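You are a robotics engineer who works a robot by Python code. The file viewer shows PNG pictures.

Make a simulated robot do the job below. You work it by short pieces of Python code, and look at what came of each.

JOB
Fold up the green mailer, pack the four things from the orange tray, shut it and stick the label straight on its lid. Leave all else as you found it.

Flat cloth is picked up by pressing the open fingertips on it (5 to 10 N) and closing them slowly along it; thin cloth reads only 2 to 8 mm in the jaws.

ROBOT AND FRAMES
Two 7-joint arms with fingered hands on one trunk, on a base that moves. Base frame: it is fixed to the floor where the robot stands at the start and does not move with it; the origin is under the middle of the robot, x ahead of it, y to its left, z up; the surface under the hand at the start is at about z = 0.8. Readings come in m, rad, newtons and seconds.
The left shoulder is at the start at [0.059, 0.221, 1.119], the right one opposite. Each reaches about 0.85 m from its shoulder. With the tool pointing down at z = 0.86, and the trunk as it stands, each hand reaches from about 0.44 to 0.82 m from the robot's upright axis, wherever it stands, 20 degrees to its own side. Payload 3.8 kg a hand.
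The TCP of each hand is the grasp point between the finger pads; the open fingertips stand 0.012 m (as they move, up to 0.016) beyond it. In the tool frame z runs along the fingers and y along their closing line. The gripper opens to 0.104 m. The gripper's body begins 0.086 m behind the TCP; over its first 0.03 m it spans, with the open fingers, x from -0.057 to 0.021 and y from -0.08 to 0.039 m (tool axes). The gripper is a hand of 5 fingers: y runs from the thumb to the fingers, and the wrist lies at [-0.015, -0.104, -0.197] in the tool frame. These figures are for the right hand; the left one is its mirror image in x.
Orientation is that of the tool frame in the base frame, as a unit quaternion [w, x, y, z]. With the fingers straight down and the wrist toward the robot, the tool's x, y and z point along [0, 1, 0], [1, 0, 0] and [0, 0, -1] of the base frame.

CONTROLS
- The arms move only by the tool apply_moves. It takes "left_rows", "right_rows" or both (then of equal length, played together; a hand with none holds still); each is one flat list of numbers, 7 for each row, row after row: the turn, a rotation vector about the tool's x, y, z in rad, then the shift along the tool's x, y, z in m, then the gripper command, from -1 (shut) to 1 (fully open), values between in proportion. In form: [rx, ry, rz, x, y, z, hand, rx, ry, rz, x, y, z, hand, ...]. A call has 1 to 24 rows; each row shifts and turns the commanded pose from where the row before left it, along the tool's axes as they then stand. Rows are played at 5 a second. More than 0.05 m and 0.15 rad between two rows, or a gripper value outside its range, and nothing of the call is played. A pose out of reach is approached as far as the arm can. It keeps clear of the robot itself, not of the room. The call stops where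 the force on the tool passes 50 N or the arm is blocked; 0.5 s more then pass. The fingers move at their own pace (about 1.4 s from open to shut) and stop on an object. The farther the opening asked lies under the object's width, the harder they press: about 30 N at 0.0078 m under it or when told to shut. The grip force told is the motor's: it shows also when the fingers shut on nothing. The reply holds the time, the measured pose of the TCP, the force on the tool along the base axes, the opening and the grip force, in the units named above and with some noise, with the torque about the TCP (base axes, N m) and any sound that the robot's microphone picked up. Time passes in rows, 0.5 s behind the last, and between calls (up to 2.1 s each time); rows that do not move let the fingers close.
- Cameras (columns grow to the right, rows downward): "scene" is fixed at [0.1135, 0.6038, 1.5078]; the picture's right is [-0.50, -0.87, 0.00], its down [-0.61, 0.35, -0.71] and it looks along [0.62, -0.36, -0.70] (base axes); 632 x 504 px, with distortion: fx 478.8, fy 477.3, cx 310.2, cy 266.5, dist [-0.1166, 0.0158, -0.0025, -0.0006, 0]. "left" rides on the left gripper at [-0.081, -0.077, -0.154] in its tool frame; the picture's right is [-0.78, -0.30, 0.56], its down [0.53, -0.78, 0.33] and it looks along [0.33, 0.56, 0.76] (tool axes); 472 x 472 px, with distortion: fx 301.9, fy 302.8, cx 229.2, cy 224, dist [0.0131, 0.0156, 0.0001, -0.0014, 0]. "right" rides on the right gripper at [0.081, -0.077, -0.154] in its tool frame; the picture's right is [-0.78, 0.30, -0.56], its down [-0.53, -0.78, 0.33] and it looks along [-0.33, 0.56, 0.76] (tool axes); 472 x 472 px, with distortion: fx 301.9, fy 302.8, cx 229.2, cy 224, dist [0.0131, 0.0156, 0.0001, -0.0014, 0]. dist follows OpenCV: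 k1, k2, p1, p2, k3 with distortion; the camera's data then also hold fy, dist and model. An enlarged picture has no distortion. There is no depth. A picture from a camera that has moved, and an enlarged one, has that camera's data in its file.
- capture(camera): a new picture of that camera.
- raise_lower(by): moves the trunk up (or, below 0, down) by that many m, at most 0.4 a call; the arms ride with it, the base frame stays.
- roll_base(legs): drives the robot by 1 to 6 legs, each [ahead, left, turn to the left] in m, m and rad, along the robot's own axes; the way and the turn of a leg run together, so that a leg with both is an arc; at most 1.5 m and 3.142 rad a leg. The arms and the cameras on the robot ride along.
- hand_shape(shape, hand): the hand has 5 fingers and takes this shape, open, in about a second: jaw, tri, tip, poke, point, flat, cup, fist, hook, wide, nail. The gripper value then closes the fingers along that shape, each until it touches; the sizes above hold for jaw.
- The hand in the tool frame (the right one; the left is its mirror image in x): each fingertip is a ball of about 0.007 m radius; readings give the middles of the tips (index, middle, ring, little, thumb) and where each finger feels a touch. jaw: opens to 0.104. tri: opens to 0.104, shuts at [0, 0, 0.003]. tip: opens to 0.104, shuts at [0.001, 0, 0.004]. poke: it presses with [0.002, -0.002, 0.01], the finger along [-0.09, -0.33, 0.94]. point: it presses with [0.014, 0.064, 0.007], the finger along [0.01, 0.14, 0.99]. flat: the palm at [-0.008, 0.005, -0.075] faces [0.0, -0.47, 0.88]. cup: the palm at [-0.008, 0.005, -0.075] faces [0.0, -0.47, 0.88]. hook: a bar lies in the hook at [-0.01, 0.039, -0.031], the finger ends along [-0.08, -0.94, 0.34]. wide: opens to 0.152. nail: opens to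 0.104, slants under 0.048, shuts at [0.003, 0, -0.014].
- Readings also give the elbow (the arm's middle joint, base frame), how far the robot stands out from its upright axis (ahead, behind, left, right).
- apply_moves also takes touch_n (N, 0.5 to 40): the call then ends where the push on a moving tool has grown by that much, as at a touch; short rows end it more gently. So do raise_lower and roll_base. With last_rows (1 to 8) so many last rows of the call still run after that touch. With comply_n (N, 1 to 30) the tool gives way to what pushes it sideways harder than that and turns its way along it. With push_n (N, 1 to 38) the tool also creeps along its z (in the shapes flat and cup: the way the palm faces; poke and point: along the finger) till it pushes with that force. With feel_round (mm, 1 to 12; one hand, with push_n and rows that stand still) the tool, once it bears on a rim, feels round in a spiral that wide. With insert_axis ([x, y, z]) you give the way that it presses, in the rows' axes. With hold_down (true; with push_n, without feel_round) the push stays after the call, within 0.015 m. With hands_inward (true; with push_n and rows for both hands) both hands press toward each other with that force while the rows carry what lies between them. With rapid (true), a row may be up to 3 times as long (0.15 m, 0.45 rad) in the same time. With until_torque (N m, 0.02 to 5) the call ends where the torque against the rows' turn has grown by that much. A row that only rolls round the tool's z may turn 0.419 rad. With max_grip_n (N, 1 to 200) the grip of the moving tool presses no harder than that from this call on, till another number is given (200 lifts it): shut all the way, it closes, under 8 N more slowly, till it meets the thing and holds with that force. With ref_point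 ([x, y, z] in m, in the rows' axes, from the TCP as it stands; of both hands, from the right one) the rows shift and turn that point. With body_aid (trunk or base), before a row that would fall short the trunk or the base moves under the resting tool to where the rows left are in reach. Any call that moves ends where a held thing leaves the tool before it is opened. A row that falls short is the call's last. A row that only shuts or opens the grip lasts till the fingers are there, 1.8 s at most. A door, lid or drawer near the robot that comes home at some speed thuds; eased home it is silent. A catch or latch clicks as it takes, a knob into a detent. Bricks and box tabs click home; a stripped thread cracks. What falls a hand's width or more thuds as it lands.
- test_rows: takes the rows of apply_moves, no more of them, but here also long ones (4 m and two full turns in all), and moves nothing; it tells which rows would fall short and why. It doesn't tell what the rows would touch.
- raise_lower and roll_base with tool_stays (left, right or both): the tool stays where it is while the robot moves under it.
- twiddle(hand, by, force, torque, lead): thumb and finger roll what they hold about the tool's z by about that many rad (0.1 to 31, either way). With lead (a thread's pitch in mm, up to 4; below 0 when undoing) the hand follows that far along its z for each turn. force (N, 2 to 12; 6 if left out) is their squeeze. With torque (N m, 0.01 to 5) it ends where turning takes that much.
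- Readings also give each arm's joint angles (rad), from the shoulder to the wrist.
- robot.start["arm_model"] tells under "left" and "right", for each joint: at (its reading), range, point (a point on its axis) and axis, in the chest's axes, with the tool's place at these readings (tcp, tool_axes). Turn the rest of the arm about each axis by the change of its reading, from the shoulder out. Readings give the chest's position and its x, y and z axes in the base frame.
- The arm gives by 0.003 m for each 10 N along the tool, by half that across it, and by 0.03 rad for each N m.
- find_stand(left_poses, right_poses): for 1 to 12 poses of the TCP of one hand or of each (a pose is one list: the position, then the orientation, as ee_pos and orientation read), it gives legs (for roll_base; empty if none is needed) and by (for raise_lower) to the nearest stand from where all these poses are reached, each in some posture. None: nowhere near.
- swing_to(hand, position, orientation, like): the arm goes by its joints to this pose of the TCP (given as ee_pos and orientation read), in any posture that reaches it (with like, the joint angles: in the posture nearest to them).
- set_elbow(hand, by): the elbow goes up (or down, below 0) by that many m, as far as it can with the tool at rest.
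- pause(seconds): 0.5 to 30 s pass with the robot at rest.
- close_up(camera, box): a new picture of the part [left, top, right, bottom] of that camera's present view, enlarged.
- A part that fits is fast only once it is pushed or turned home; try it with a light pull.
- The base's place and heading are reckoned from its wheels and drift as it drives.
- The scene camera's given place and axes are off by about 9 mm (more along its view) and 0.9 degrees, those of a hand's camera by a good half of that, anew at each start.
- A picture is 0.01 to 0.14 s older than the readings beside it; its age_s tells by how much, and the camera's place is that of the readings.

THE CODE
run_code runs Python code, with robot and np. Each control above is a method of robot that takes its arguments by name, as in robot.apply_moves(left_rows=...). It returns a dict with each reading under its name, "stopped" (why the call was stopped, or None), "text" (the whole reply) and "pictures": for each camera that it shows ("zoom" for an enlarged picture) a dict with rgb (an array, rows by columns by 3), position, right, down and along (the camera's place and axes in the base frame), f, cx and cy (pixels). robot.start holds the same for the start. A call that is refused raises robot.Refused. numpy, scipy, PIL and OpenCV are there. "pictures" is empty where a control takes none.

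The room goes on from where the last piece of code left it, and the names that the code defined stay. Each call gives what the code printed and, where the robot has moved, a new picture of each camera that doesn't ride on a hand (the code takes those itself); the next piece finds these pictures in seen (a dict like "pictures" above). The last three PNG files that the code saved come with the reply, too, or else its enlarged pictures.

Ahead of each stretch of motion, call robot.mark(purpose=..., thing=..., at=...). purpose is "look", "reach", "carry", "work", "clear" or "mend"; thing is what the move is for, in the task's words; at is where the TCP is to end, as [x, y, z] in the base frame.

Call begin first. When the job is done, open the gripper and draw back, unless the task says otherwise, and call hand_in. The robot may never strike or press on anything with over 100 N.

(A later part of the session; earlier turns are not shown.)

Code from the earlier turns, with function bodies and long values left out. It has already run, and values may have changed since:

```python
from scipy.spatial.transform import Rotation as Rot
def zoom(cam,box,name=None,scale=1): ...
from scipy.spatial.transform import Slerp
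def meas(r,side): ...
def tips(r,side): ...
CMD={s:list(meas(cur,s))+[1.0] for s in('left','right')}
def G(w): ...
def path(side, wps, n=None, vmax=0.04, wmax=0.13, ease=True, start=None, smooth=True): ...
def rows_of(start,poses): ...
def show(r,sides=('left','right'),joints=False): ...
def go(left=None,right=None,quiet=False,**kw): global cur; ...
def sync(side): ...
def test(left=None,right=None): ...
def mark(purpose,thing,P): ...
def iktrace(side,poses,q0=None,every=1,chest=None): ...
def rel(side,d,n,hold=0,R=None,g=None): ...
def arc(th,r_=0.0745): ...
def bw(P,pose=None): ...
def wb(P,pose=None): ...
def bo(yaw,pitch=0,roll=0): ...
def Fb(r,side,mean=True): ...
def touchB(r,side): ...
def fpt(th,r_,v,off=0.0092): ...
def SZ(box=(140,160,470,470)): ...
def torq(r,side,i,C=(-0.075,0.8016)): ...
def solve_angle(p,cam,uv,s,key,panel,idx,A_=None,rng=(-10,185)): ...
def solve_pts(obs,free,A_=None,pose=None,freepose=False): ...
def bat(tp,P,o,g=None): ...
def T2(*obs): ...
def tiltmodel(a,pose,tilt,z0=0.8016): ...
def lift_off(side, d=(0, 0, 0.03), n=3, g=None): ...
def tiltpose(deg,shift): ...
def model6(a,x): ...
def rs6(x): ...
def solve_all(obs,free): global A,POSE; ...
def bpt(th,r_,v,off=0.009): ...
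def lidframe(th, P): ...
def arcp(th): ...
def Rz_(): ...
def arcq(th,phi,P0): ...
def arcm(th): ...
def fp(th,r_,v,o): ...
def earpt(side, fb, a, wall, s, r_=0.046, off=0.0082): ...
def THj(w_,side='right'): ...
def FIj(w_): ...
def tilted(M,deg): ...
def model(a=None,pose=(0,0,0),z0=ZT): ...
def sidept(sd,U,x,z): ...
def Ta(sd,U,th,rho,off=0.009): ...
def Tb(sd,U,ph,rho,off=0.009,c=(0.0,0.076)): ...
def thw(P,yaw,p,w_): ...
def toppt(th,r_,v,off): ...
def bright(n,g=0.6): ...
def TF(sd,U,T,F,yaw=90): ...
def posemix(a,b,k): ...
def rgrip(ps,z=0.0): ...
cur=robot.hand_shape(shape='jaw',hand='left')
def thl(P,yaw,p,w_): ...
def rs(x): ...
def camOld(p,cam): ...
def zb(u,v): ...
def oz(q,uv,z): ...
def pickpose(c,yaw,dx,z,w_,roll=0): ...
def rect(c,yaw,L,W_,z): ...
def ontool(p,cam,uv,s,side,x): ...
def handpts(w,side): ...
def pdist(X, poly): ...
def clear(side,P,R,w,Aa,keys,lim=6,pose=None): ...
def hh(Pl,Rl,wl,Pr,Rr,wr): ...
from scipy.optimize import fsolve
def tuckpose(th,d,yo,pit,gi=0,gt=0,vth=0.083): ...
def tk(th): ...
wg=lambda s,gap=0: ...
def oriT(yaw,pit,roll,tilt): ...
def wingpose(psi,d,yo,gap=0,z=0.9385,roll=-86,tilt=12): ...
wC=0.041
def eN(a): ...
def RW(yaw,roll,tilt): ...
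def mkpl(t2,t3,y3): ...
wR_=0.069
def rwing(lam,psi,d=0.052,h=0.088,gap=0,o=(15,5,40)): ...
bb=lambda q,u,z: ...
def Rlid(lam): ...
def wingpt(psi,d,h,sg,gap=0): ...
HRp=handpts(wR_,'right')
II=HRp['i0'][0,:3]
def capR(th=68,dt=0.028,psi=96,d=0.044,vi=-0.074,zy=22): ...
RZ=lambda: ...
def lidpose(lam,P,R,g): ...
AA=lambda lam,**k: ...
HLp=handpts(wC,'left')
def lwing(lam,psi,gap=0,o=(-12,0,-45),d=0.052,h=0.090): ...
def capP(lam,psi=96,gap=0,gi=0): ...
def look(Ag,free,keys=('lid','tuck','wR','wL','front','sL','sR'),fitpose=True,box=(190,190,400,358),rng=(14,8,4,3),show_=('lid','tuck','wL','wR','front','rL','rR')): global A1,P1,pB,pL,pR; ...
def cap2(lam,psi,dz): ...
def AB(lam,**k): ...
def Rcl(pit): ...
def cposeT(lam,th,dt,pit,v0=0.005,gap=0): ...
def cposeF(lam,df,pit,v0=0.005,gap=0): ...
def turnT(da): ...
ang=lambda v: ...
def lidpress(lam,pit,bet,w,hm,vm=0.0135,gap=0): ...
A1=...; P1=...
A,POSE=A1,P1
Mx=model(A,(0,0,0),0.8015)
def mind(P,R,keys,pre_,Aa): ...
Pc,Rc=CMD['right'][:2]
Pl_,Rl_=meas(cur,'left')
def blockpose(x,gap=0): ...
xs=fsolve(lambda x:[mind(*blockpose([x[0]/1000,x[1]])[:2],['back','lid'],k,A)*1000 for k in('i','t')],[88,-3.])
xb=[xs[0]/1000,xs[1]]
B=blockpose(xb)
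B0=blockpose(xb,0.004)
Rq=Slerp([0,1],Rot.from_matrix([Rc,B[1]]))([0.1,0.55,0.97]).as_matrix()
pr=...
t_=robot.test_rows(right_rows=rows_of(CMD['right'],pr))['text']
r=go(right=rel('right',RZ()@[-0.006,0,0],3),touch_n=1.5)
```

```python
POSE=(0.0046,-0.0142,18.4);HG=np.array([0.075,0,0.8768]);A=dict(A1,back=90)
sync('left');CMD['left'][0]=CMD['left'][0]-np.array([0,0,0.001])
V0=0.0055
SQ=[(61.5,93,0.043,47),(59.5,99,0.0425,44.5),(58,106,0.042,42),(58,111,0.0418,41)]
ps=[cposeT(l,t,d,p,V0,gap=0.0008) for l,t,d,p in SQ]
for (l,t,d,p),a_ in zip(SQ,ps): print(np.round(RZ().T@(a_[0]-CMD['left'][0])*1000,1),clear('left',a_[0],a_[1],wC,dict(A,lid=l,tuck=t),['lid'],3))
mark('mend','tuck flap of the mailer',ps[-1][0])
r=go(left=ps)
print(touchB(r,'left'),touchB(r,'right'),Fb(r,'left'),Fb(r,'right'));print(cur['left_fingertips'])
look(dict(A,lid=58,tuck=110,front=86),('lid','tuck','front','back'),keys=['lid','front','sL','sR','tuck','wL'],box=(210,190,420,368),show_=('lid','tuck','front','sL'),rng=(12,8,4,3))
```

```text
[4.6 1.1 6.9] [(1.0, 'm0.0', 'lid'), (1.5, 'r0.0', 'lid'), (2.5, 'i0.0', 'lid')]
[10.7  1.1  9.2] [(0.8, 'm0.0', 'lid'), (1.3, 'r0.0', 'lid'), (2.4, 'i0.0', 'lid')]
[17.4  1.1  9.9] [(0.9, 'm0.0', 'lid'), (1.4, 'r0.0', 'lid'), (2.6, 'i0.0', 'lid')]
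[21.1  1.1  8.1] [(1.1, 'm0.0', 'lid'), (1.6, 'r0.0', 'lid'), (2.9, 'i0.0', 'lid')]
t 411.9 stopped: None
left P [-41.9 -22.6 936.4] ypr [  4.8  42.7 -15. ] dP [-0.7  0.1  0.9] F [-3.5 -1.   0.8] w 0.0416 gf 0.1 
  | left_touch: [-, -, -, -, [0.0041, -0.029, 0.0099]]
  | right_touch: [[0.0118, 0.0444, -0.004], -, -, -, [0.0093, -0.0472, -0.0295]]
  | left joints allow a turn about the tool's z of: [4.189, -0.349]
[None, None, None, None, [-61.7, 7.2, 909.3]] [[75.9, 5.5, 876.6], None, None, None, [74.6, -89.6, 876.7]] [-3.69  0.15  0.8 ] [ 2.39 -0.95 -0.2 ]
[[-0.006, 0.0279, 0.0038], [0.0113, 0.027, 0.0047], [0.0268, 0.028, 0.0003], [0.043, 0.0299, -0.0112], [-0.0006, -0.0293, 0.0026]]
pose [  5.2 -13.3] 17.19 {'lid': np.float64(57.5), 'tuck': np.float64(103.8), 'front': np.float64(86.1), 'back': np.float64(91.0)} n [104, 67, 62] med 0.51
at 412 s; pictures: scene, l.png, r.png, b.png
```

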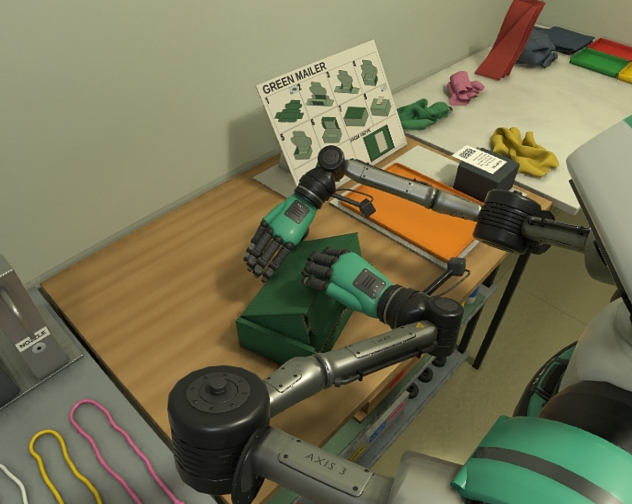

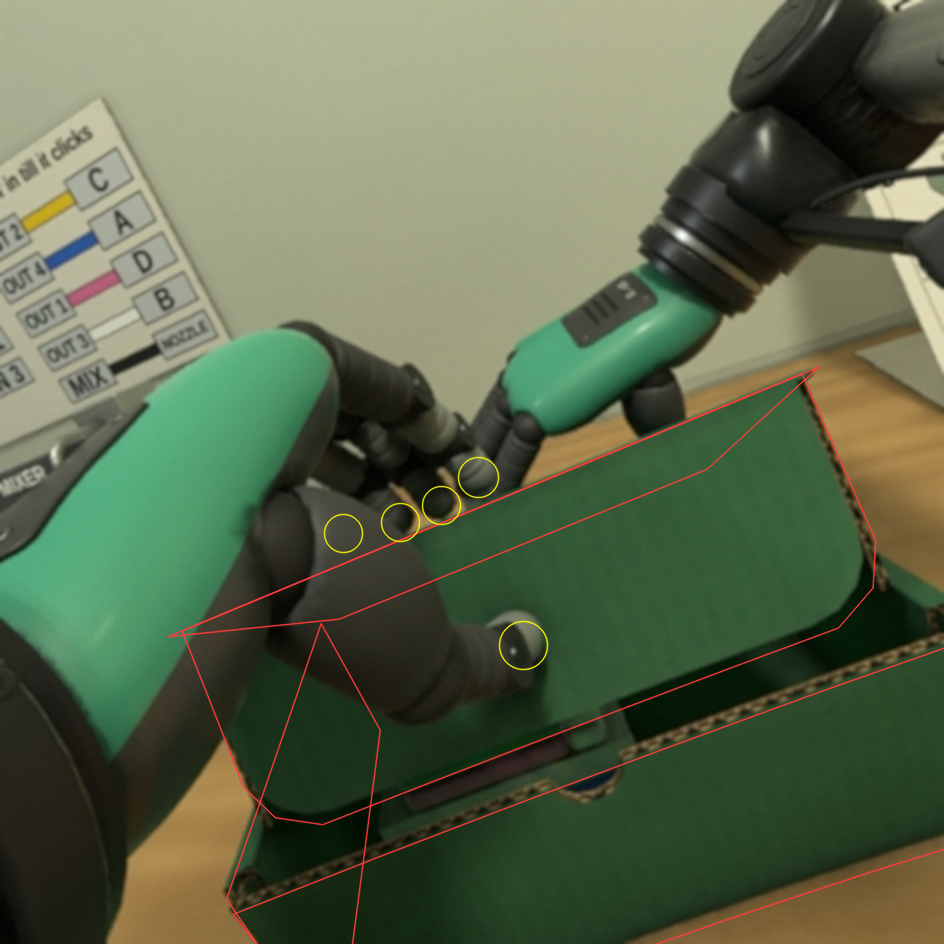

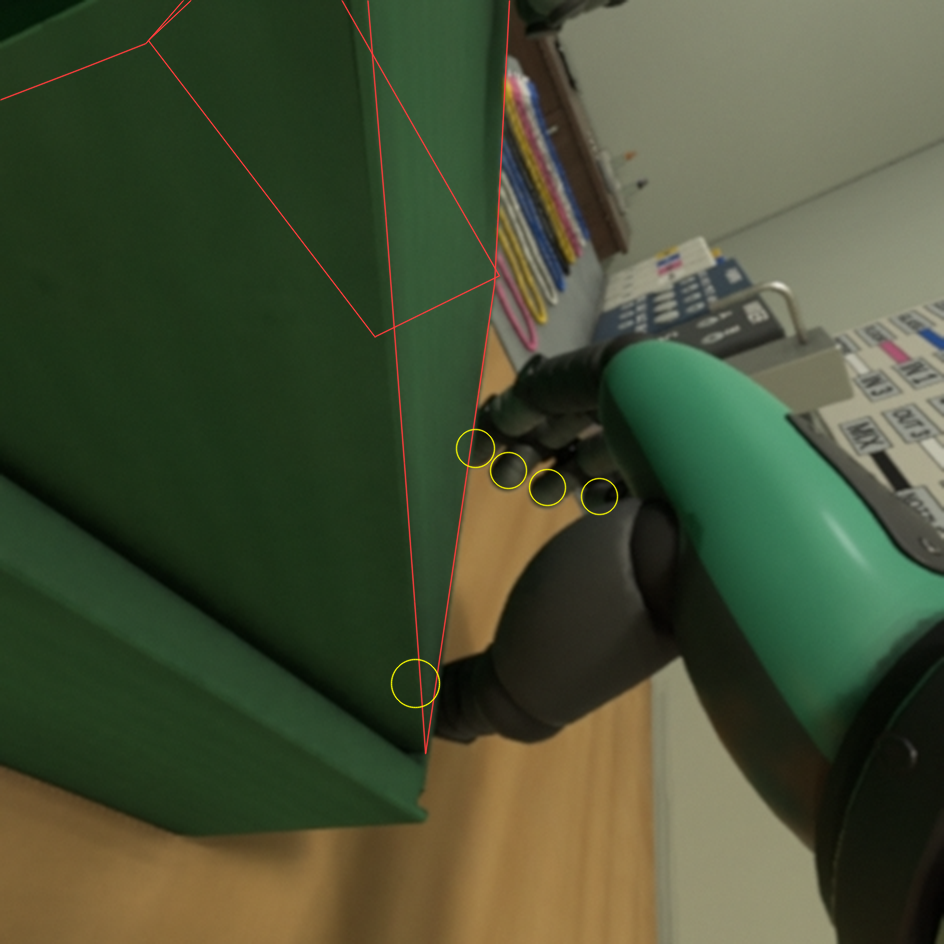

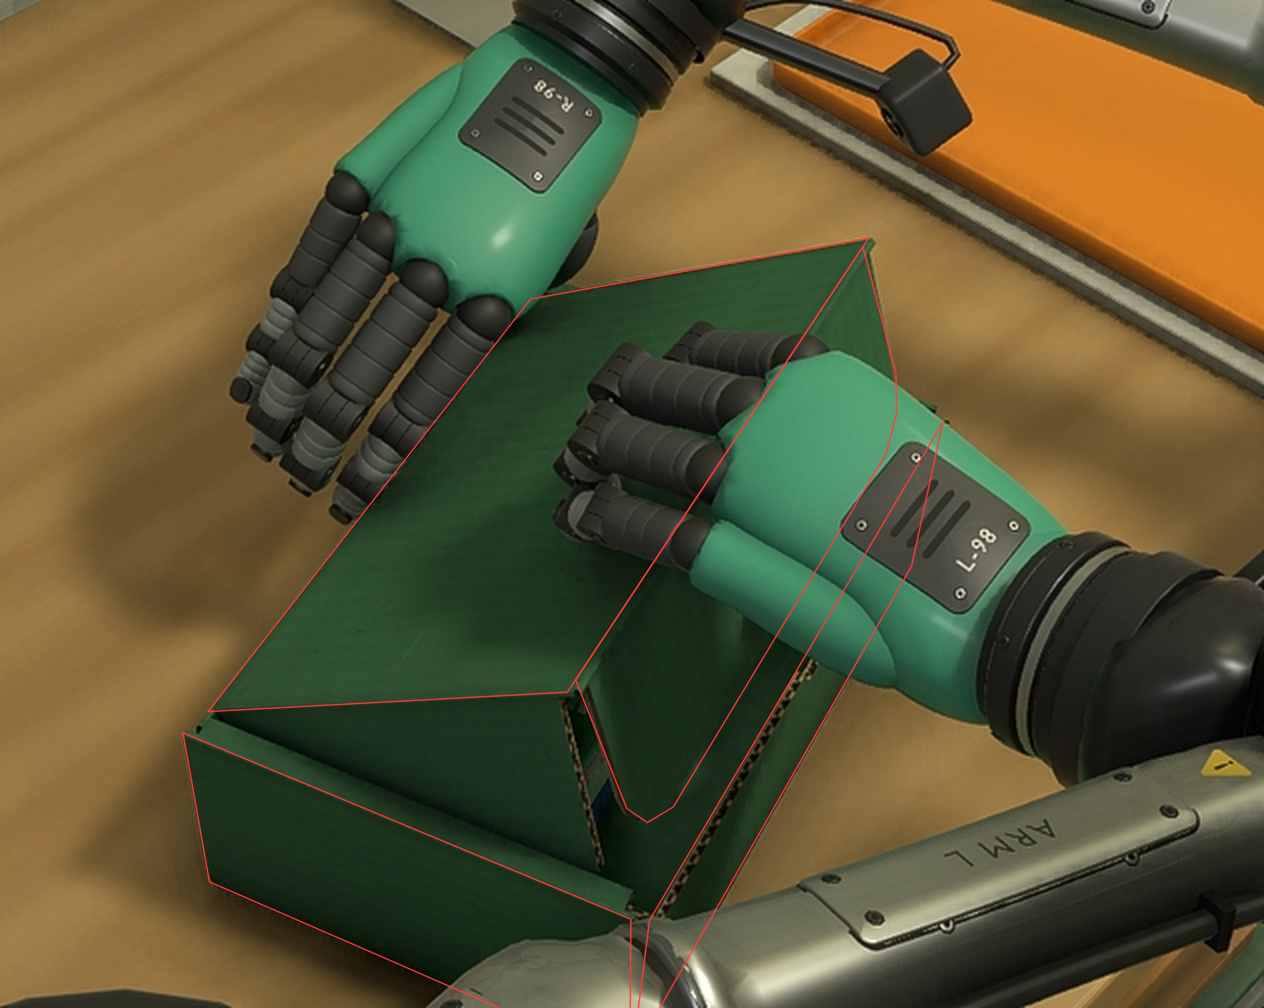

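```python
SQ=[(60.5,111,0.0412,43.5),(63.5,111,0.0405,46),(66.5,109.5,0.0395,47.5),(69,107,0.038,48)]
ps=[cposeT(l,t,d,p,V0,gap=0.0003) for l,t,d,p in SQ]
for (l,t,d,p),a_ in zip(SQ,ps): print(np.round(wb(a_[0]+a_[1]@HLp['t0'][0,:3])*1000,1),clear('left',a_[0],a_[1],wC,dict(A,lid=l,tuck=t),['lid','front'],5))
mark('work','tuck flap and lid of the mailer',bw([-0.072,0.005,0.882]))
r=go(left=ps,touch_n=8)
print(touchB(r,'left'),touchB(r,'right'),Fb(r,'left'),Fb(r,'right'));print(cur['left_fingertips'])
look(dict(A,lid=68,tuck=106,front=86),('lid','tuck','front','back'),keys=['lid','front','sL','sR','tuck','wL'],box=(210,190,420,368),show_=('lid','front','sL'),rng=(12,8,4,3))
```

```text
[-66.9   5.5 909.1] [(1.9, 'm0.0', 'lid'), (2.3, 'r0.0', 'lid'), (3.6, 'i0.0', 'lid')]
[-68.3   5.5 902.4] [(2.3, 'm0.0', 'lid'), (2.8, 'r0.0', 'lid'), (4.1, 'i0.0', 'lid')]
[-70.4   5.5 896.1] [(2.6, 'm0.0', 'lid'), (2.9, 'r0.0', 'lid'), (4.5, 'i0.0', 'lid')]
[-72.8   5.5 891.7] [(3.0, 'm0.0', 'lid'), (3.3, 'r0.0', 'lid')]
t 413.3 stopped: None
left P [-50.2 -25.2 916.2] ypr [  2.8  49.8 -13.3] dP [-0.   0.4  1.5] F [-2.3 -0.4  2.4] w 0.0393 gf 0.0 
  | left_touch: [-, -, -, -, [0.0039, -0.0277, 0.0101]]
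  | right_touch: [[0.0118, 0.0446, -0.005], -, -, -, [0.0105, -0.0465, -0.03]]
  | left joints allow a turn about the tool's z of: [3.665, -0.175]
[None, None, None, None, [-66.0, 7.1, 888.4]] [[75.8, 6.2, 876.1], None, None, None, [73.2, -88.3, 875.3]] [-2.29  0.39  2.4 ] [ 2.13 -0.27  0.8 ]
[[-0.006, 0.0279, 0.0038], [0.0108, 0.0286, 0.0038], [0.0268, 0.028, 0.0003], [0.043, 0.0299, -0.0112], [-0.0003, -0.0282, 0.0028]]
pose [  5.7 -13.5] 17.52 {'lid': np.float64(65.1), 'tuck': np.float64(99.2), 'front': np.float64(86.0), 'back': np.float64(91.3)} n [115, 24, 56] med 0.52
at 413 s; pictures: scene, l.png, r.png, b.png
```

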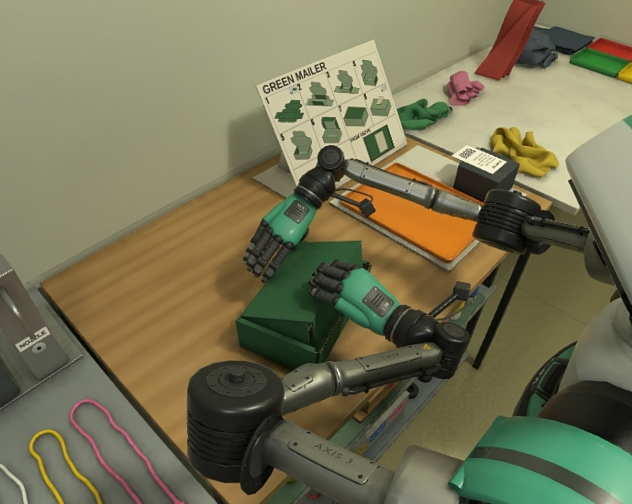

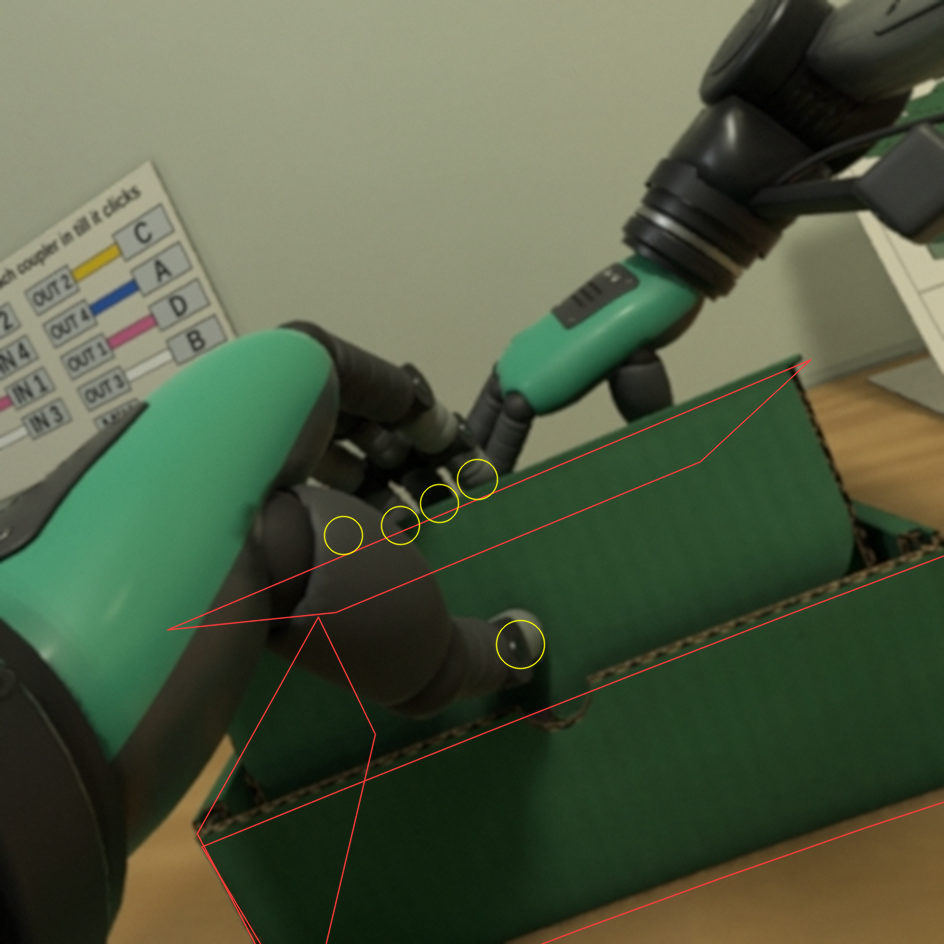

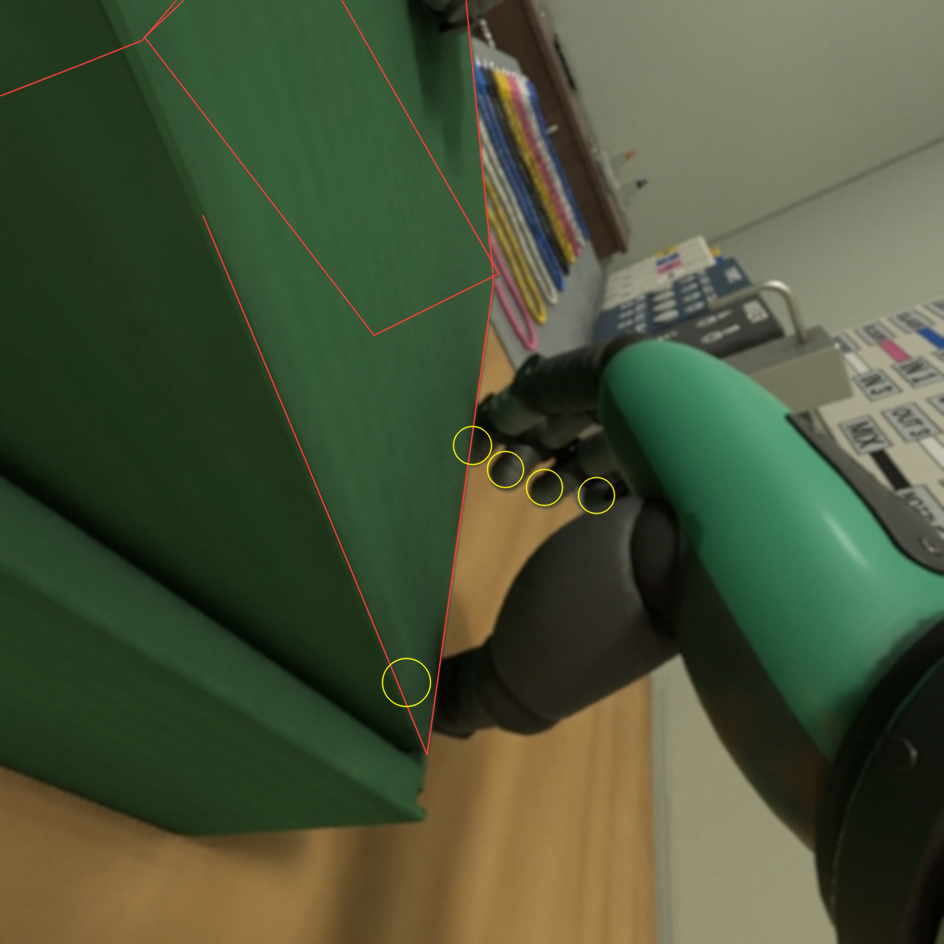

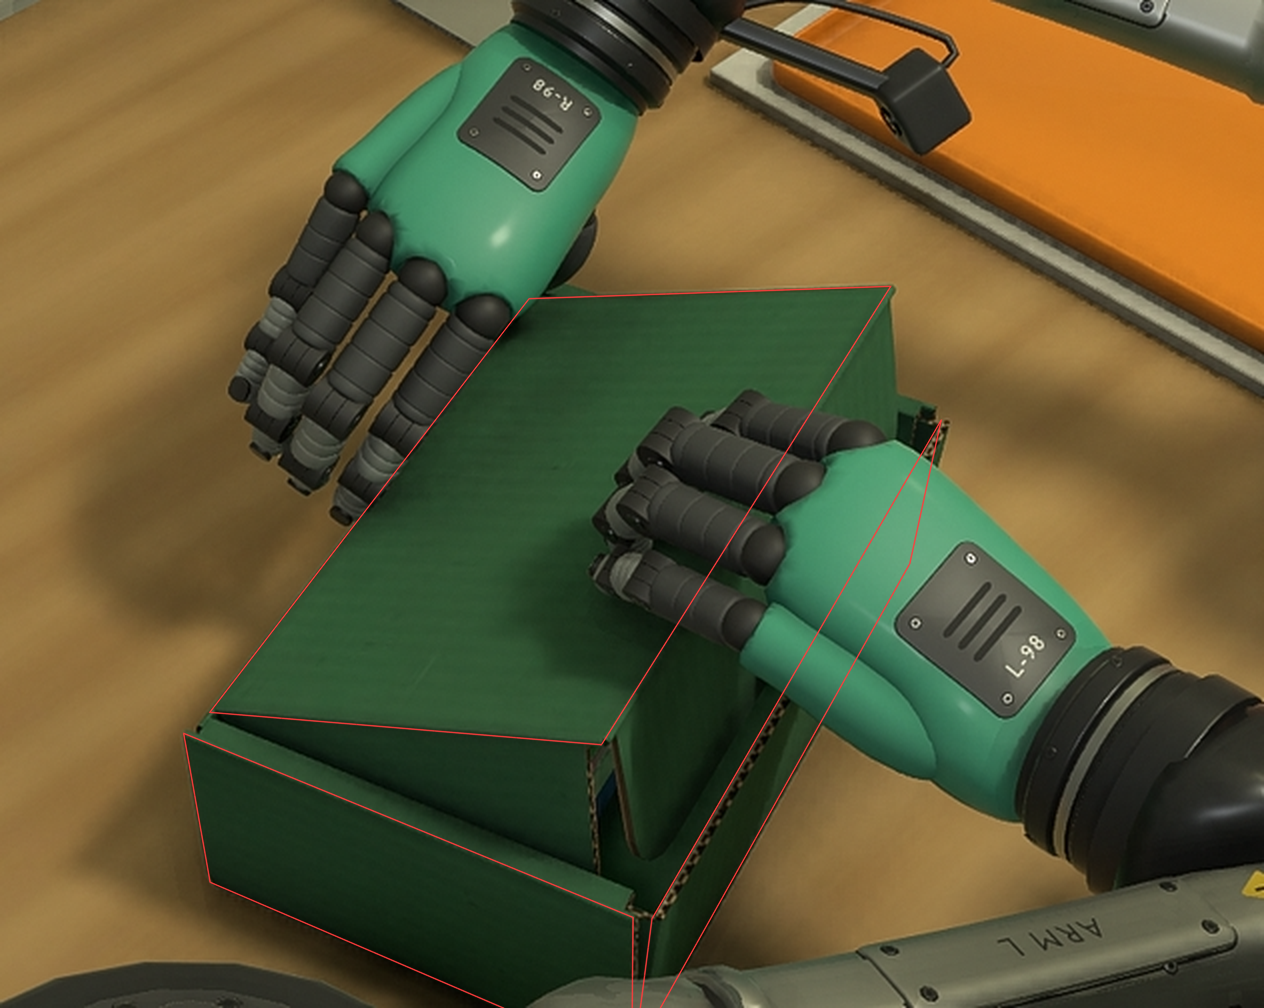

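```python
POSE=(0.0055,-0.0136,17.6);HG=np.array([0.074,0,0.8768]);A=A1
tp=np.array([Rlid(66.5).T@(wb(t)-HG) for t in tips(cur,'left')]);print(np.round(tp*1000,1))
hm0=tp[1,2];vm=tp[1,1]
SQ=[(68.5,44,-19,0),(71.5,37.5,-17,0.001),(75,31,-15,0.002),(79,25,-12,0.003),(83,19,-10,0.004),(86.5,14,-8,0.005),(88.5,11,-7,0.0055)]
ps=[lidpress(l,p,b,wC,hm0-dh,vm,gap=0.001) for l,p,b,dh in SQ]
for s_,p in zip(SQ,ps): print(s_[0],np.round(wb(p[0]+p[1]@HLp['t0'][0,:3])*1000,1),[c for c in clear('left',p[0],p[1],wC,dict(A,lid=s_[0]),['front','sL'],10)][:1])
r=go(left=ps)
print(touchB(r,'left'),touchB(r,'right'),Fb(r,'left'),Fb(r,'right'))
look(dict(A,lid=87,tuck=88,front=86),('lid','front','back'),keys=['lid','front','sL','sR'],box=(210,210,420,388),show_=('lid','front','sL'),rng=(8,4,3))
```

```text
[[ 10.   -1.  125.2]
 [  8.8  14.8 119.6]
 [  7.5  31.1 117.8]
 [ 10.9  50.2 122.3]
 [-43.5   4.4 142. ]]
68.5 [-77.9   4.6 892.8] [(8.2, 't0.0', 'front')]
71.5 [-83.    4.5 891.6] [(7.2, 't0.0', 'front')]
75 [-87.6   4.3 889.8] [(6.9, 't0.0', 'front')]
79 [-91.1   4.1 886.6] [(6.5, 't0.0', 'front')]
83 [-93.7   4.  883.8] [(6.8, 't0.0', 'front')]
86.5 [-94.9   3.9 881.1] [(6.8, 't0.0', 'front')]
88.5 [-95.3   3.9 879.8] [(6.8, 't0.0', 'front')]
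t 415.1 stopped: None
left P [-59.5 -30.4 889.4] ypr [16.  11.4 -7. ] dP [ 0.9 -0.3  1.4] F [ 0.4 -1.2  2.2] w 0.0414 gf 0.0 
  | left_touch: [-, [0.0155, 0.0252, 0.0125], -, -, -]
  | right_touch: [[0.0132, 0.0441, -0.0042], -, -, -, -]
  | left joints allow a turn about the tool's z of: [4.712, -1.047]
[None, [-39.5, 17.3, 880.3], None, None, None] [[73.5, 6.8, 874.3], None, None, None, None] [ 0.02 -1.22  2.2 ] [ 1.27 -0.98  0.8 ]
pose [  7.2 -12.4] 17.54 {'lid': np.float64(80.9), 'front': np.float64(86.2), 'back': np.float64(93.2)} n [75, 114, 65] med 0.89
at 415 s; pictures: scene, l.png, r.png, b.png
```

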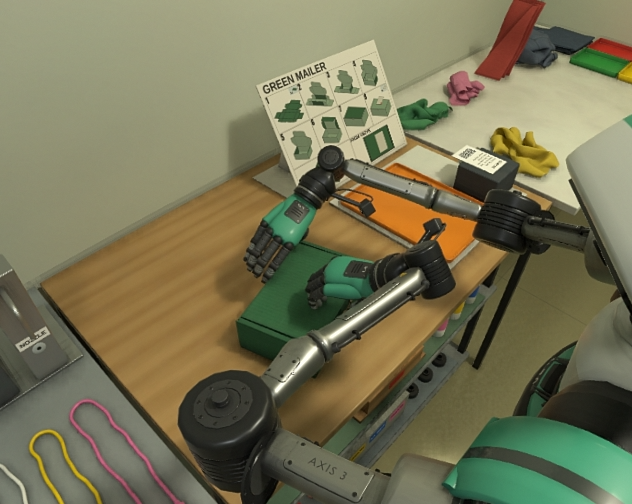

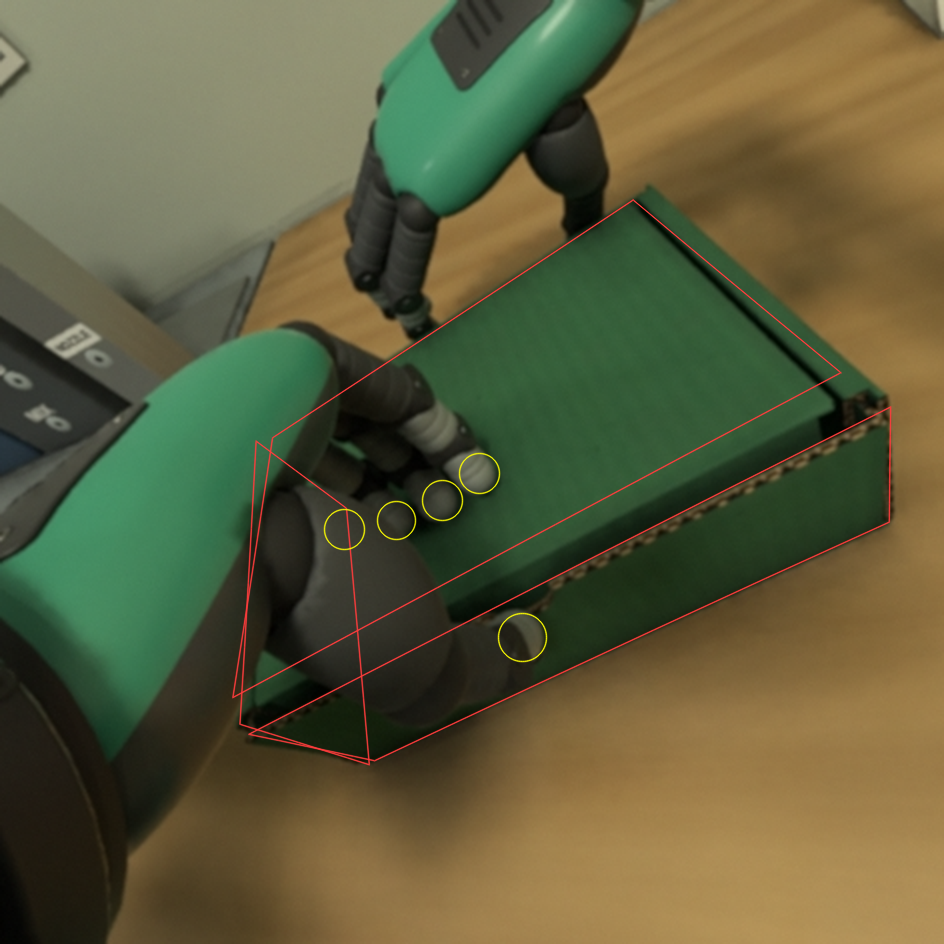

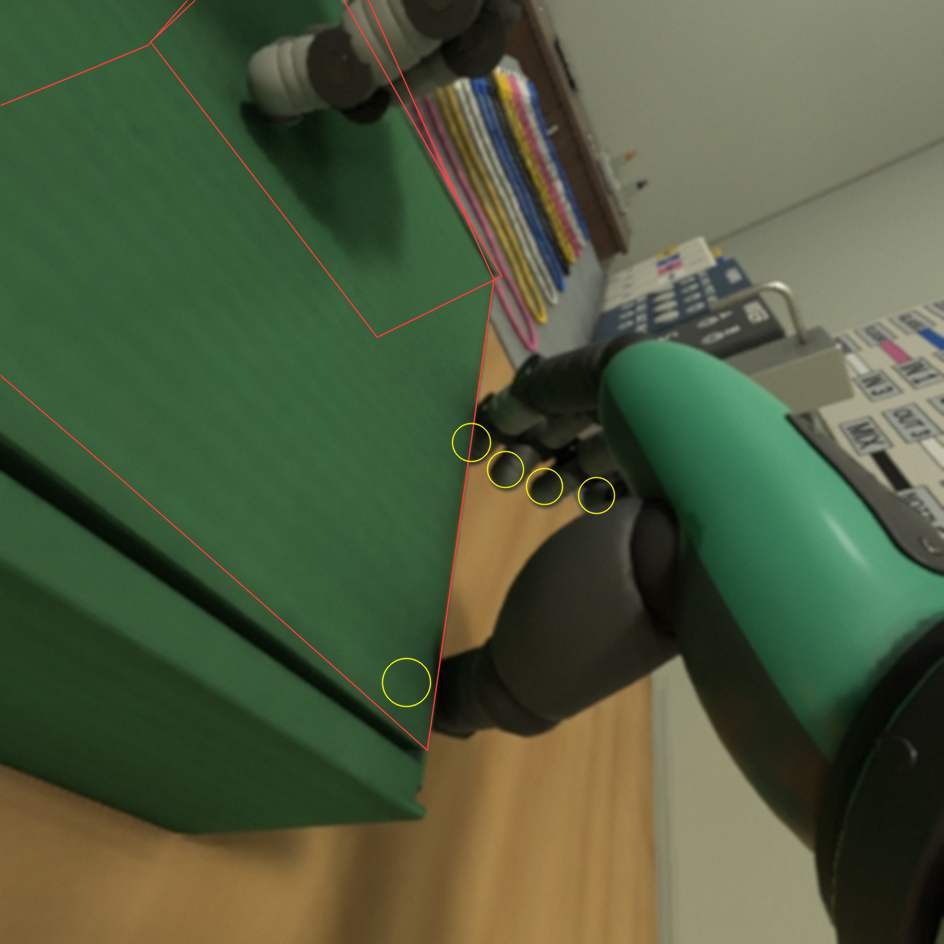

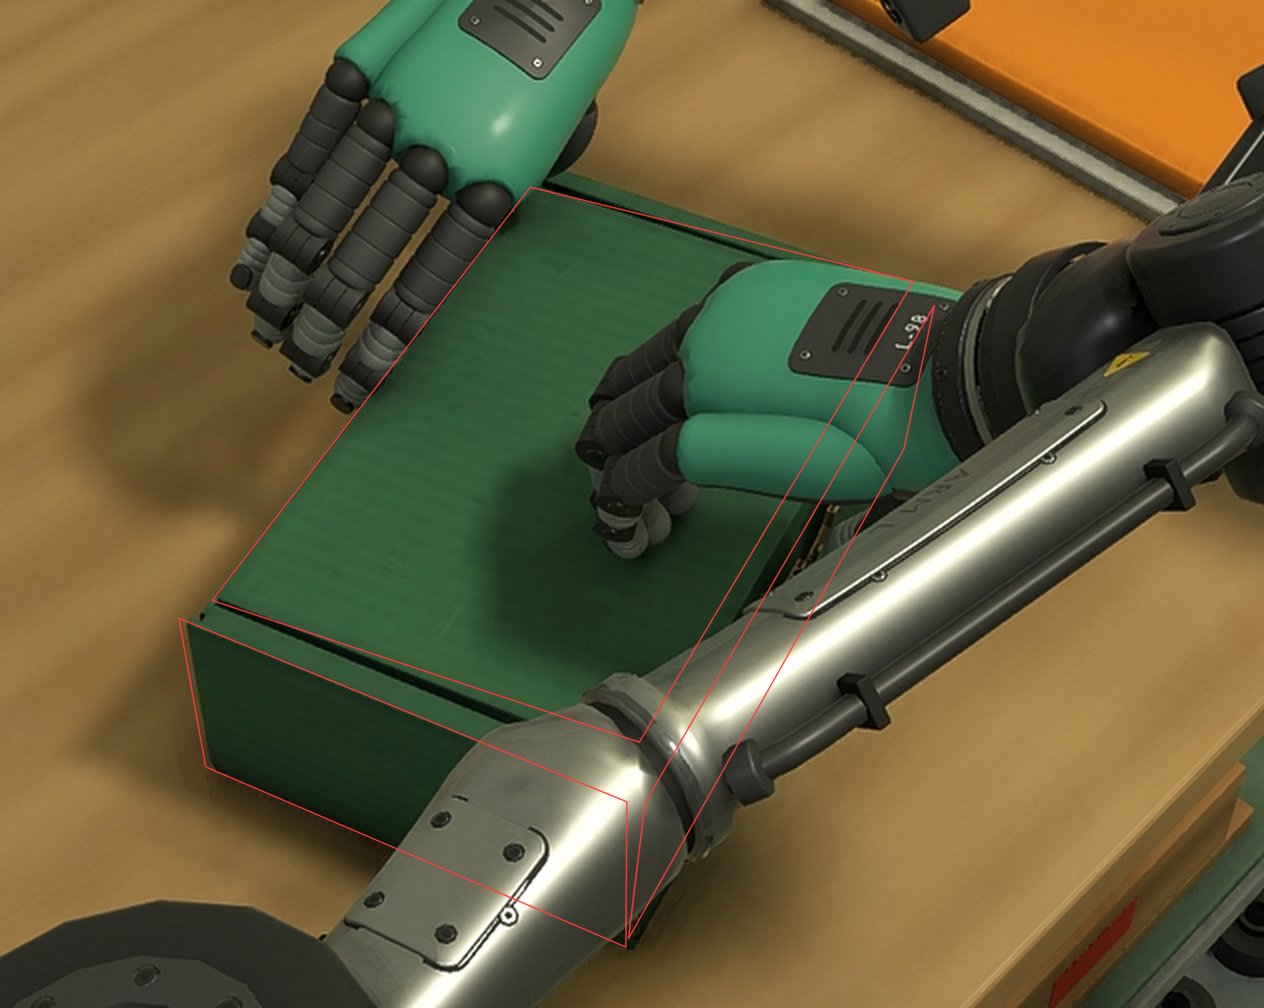

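```python
r=go(left=rel('left',[0,0,-0.010],4),touch_n=6)
print(touchB(r,'left'),touchB(r,'right'),Fb(r,'left'),Fb(r,'right'))
pz=zoom('left',(250,80,472,302),'l.png',2);bright('l.png',0.7)
pz2=zoom('scene',(230,290,320,370),'b.png',2);bright('b.png',0.7)
```

```text
t 416.8 stopped: stopped in row 4 (left hand): the force on the tool changed by as much as was asked; the commanded pose now lies on the row's line, as far along as the tool got
left P [-60.6 -30.4 883.4] ypr [16.1 12.  -7.1] dP [-0.1 -0.3  5.4] F [-1.  -0.6  2.7] w 0.0411 gf 0.2 
  | left_touch: [-, [0.0151, 0.0246, 0.0123], -, -, -]
  | right_touch: [[0.0124, 0.0438, -0.0042], -, -, -, -]
  | left joints allow a turn about the tool's z of: [1.571, -1.047]
  | stopped in row 4 (left hand): the force on the tool changed by as much as was asked; the commanded pose now lies on the row's line, as far along as the tool got
[None, [-41.1, 17.3, 874.7], None, None, None] [[74.2, 6.0, 876.8], None, None, None, None] [-1.17 -0.29  2.7 ] [ 0.84  0.52 -0.8 ]
at 417 s; pictures: scene, l.png, b.png
```

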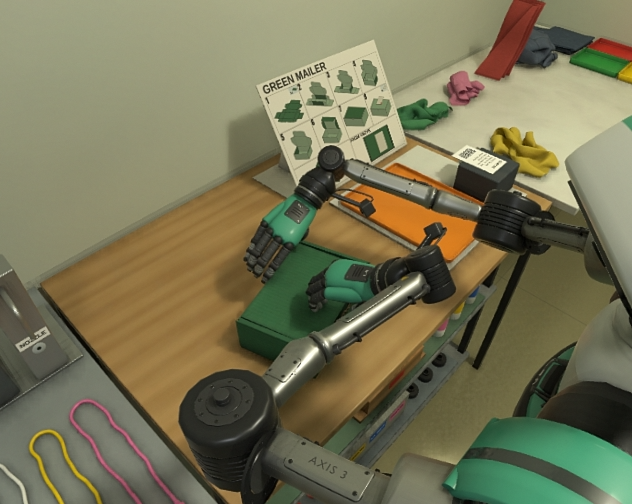

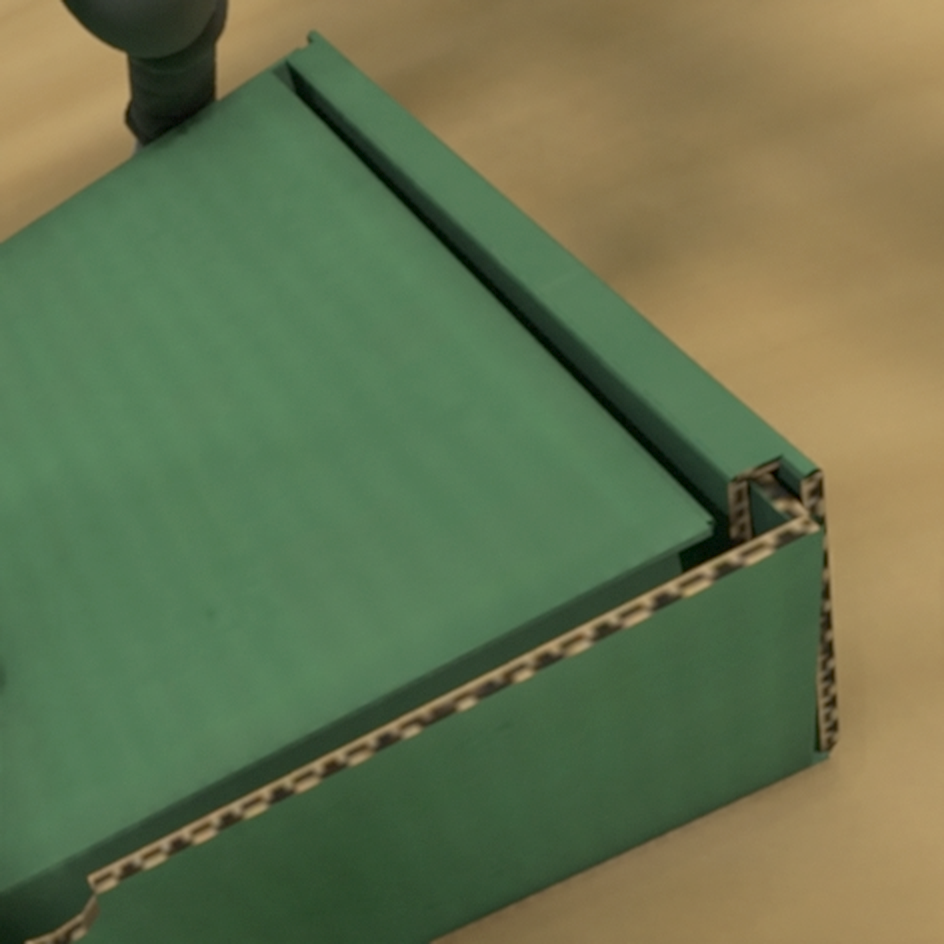

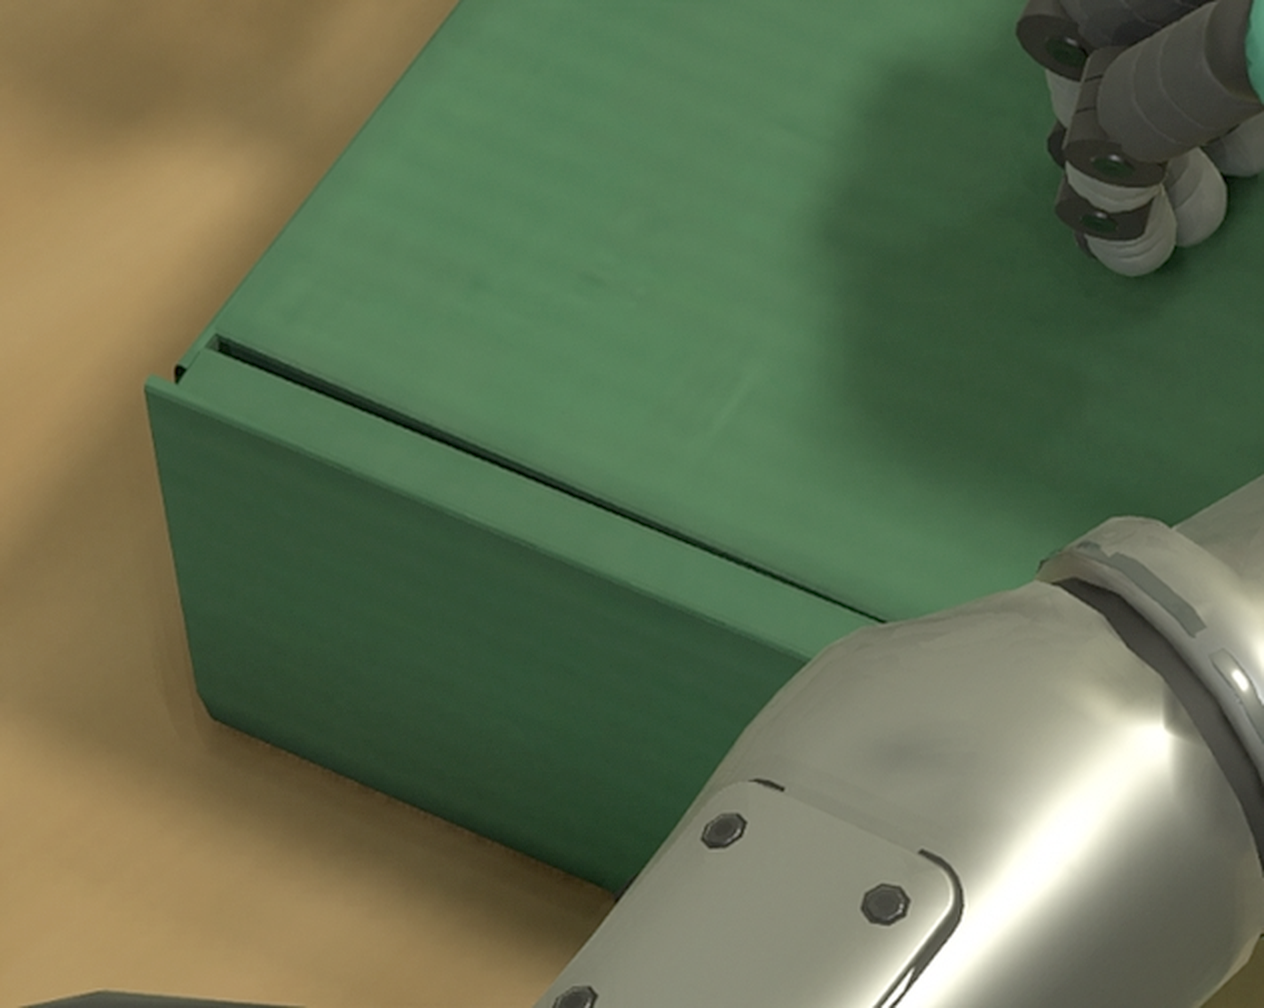

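```python
sync('left');CMD['left'][0]=CMD['left'][0]-np.array([0,0,0.0012])
TL=HLp['t0'][0,:3];print(np.round(wb(tips(cur,'left')[4])*1000,1))
R2=bo(0,21)@Rot.from_euler('y',-4,degrees=True).as_matrix();R1=bo(0,17)@Rot.from_euler('y',-5.5,degrees=True).as_matrix()
ps=[[bw([-0.096,0.009,0.8745])-R1@TL,R1,G(wC)],[bw([-0.095,0.018,0.872])-R2@TL,R2,G(wC)],[bw([-0.092,0.022,0.8705])-R2@TL,R2,G(wC)]]
ps+=[[bw([u,0.022,0.8705])-R2@TL,R2,G(wC)] for u in (-0.088,-0.084,-0.080)]
mark('mend','front wall of the mailer',ps[-1][0])
r=go(left=ps,touch_n=6)
print(touchB(r,'left'),touchB(r,'right'),Fb(r,'left'),Fb(r,'right'));print(np.round([wb(t)*1000 for t in tips(cur,'left')],1))
pz=zoom('left',(250,80,472,302),'l.png',2);bright('l.png',0.7)
pz2=zoom('scene',(230,290,320,370),'b.png',2);bright('b.png',0.7)
```

```text
[-96.2   3.1 874.6]
t 418.7 stopped: None
left P [-53.7  -8.3 883.6] ypr [16.  20.3 -3.6] dP [-0.7  0.6  0.3] F [-2.6 -1.3  1.7] w 0.0408 gf 0.1 
  | left_touch: [-, -, -, -, [0.0, -0.0247, 0.006]]
  | right_touch: [[0.0114, 0.0447, -0.0047], -, -, -, [0.0109, -0.0463, -0.0301]]
  | left joints allow a turn about the tool's z of: [1.745, -1.047]
[None, None, None, None, [-75.9, 22.7, 869.4]] [[75.1, 6.4, 877.8], None, None, None, [73.1, -88.0, 877.2]] [-2.86 -0.47  1.7 ] [2.25 0.64 0.8 ]
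[[-27.5  16.6 890.1]
 [-27.1  33.2 889.1]
 [-27.6  51.3 892. ]
 [-29.5  66.5 901.7]
 [-82.2  23.  869. ]]
at 419 s; pictures: scene, l.png, b.png
```

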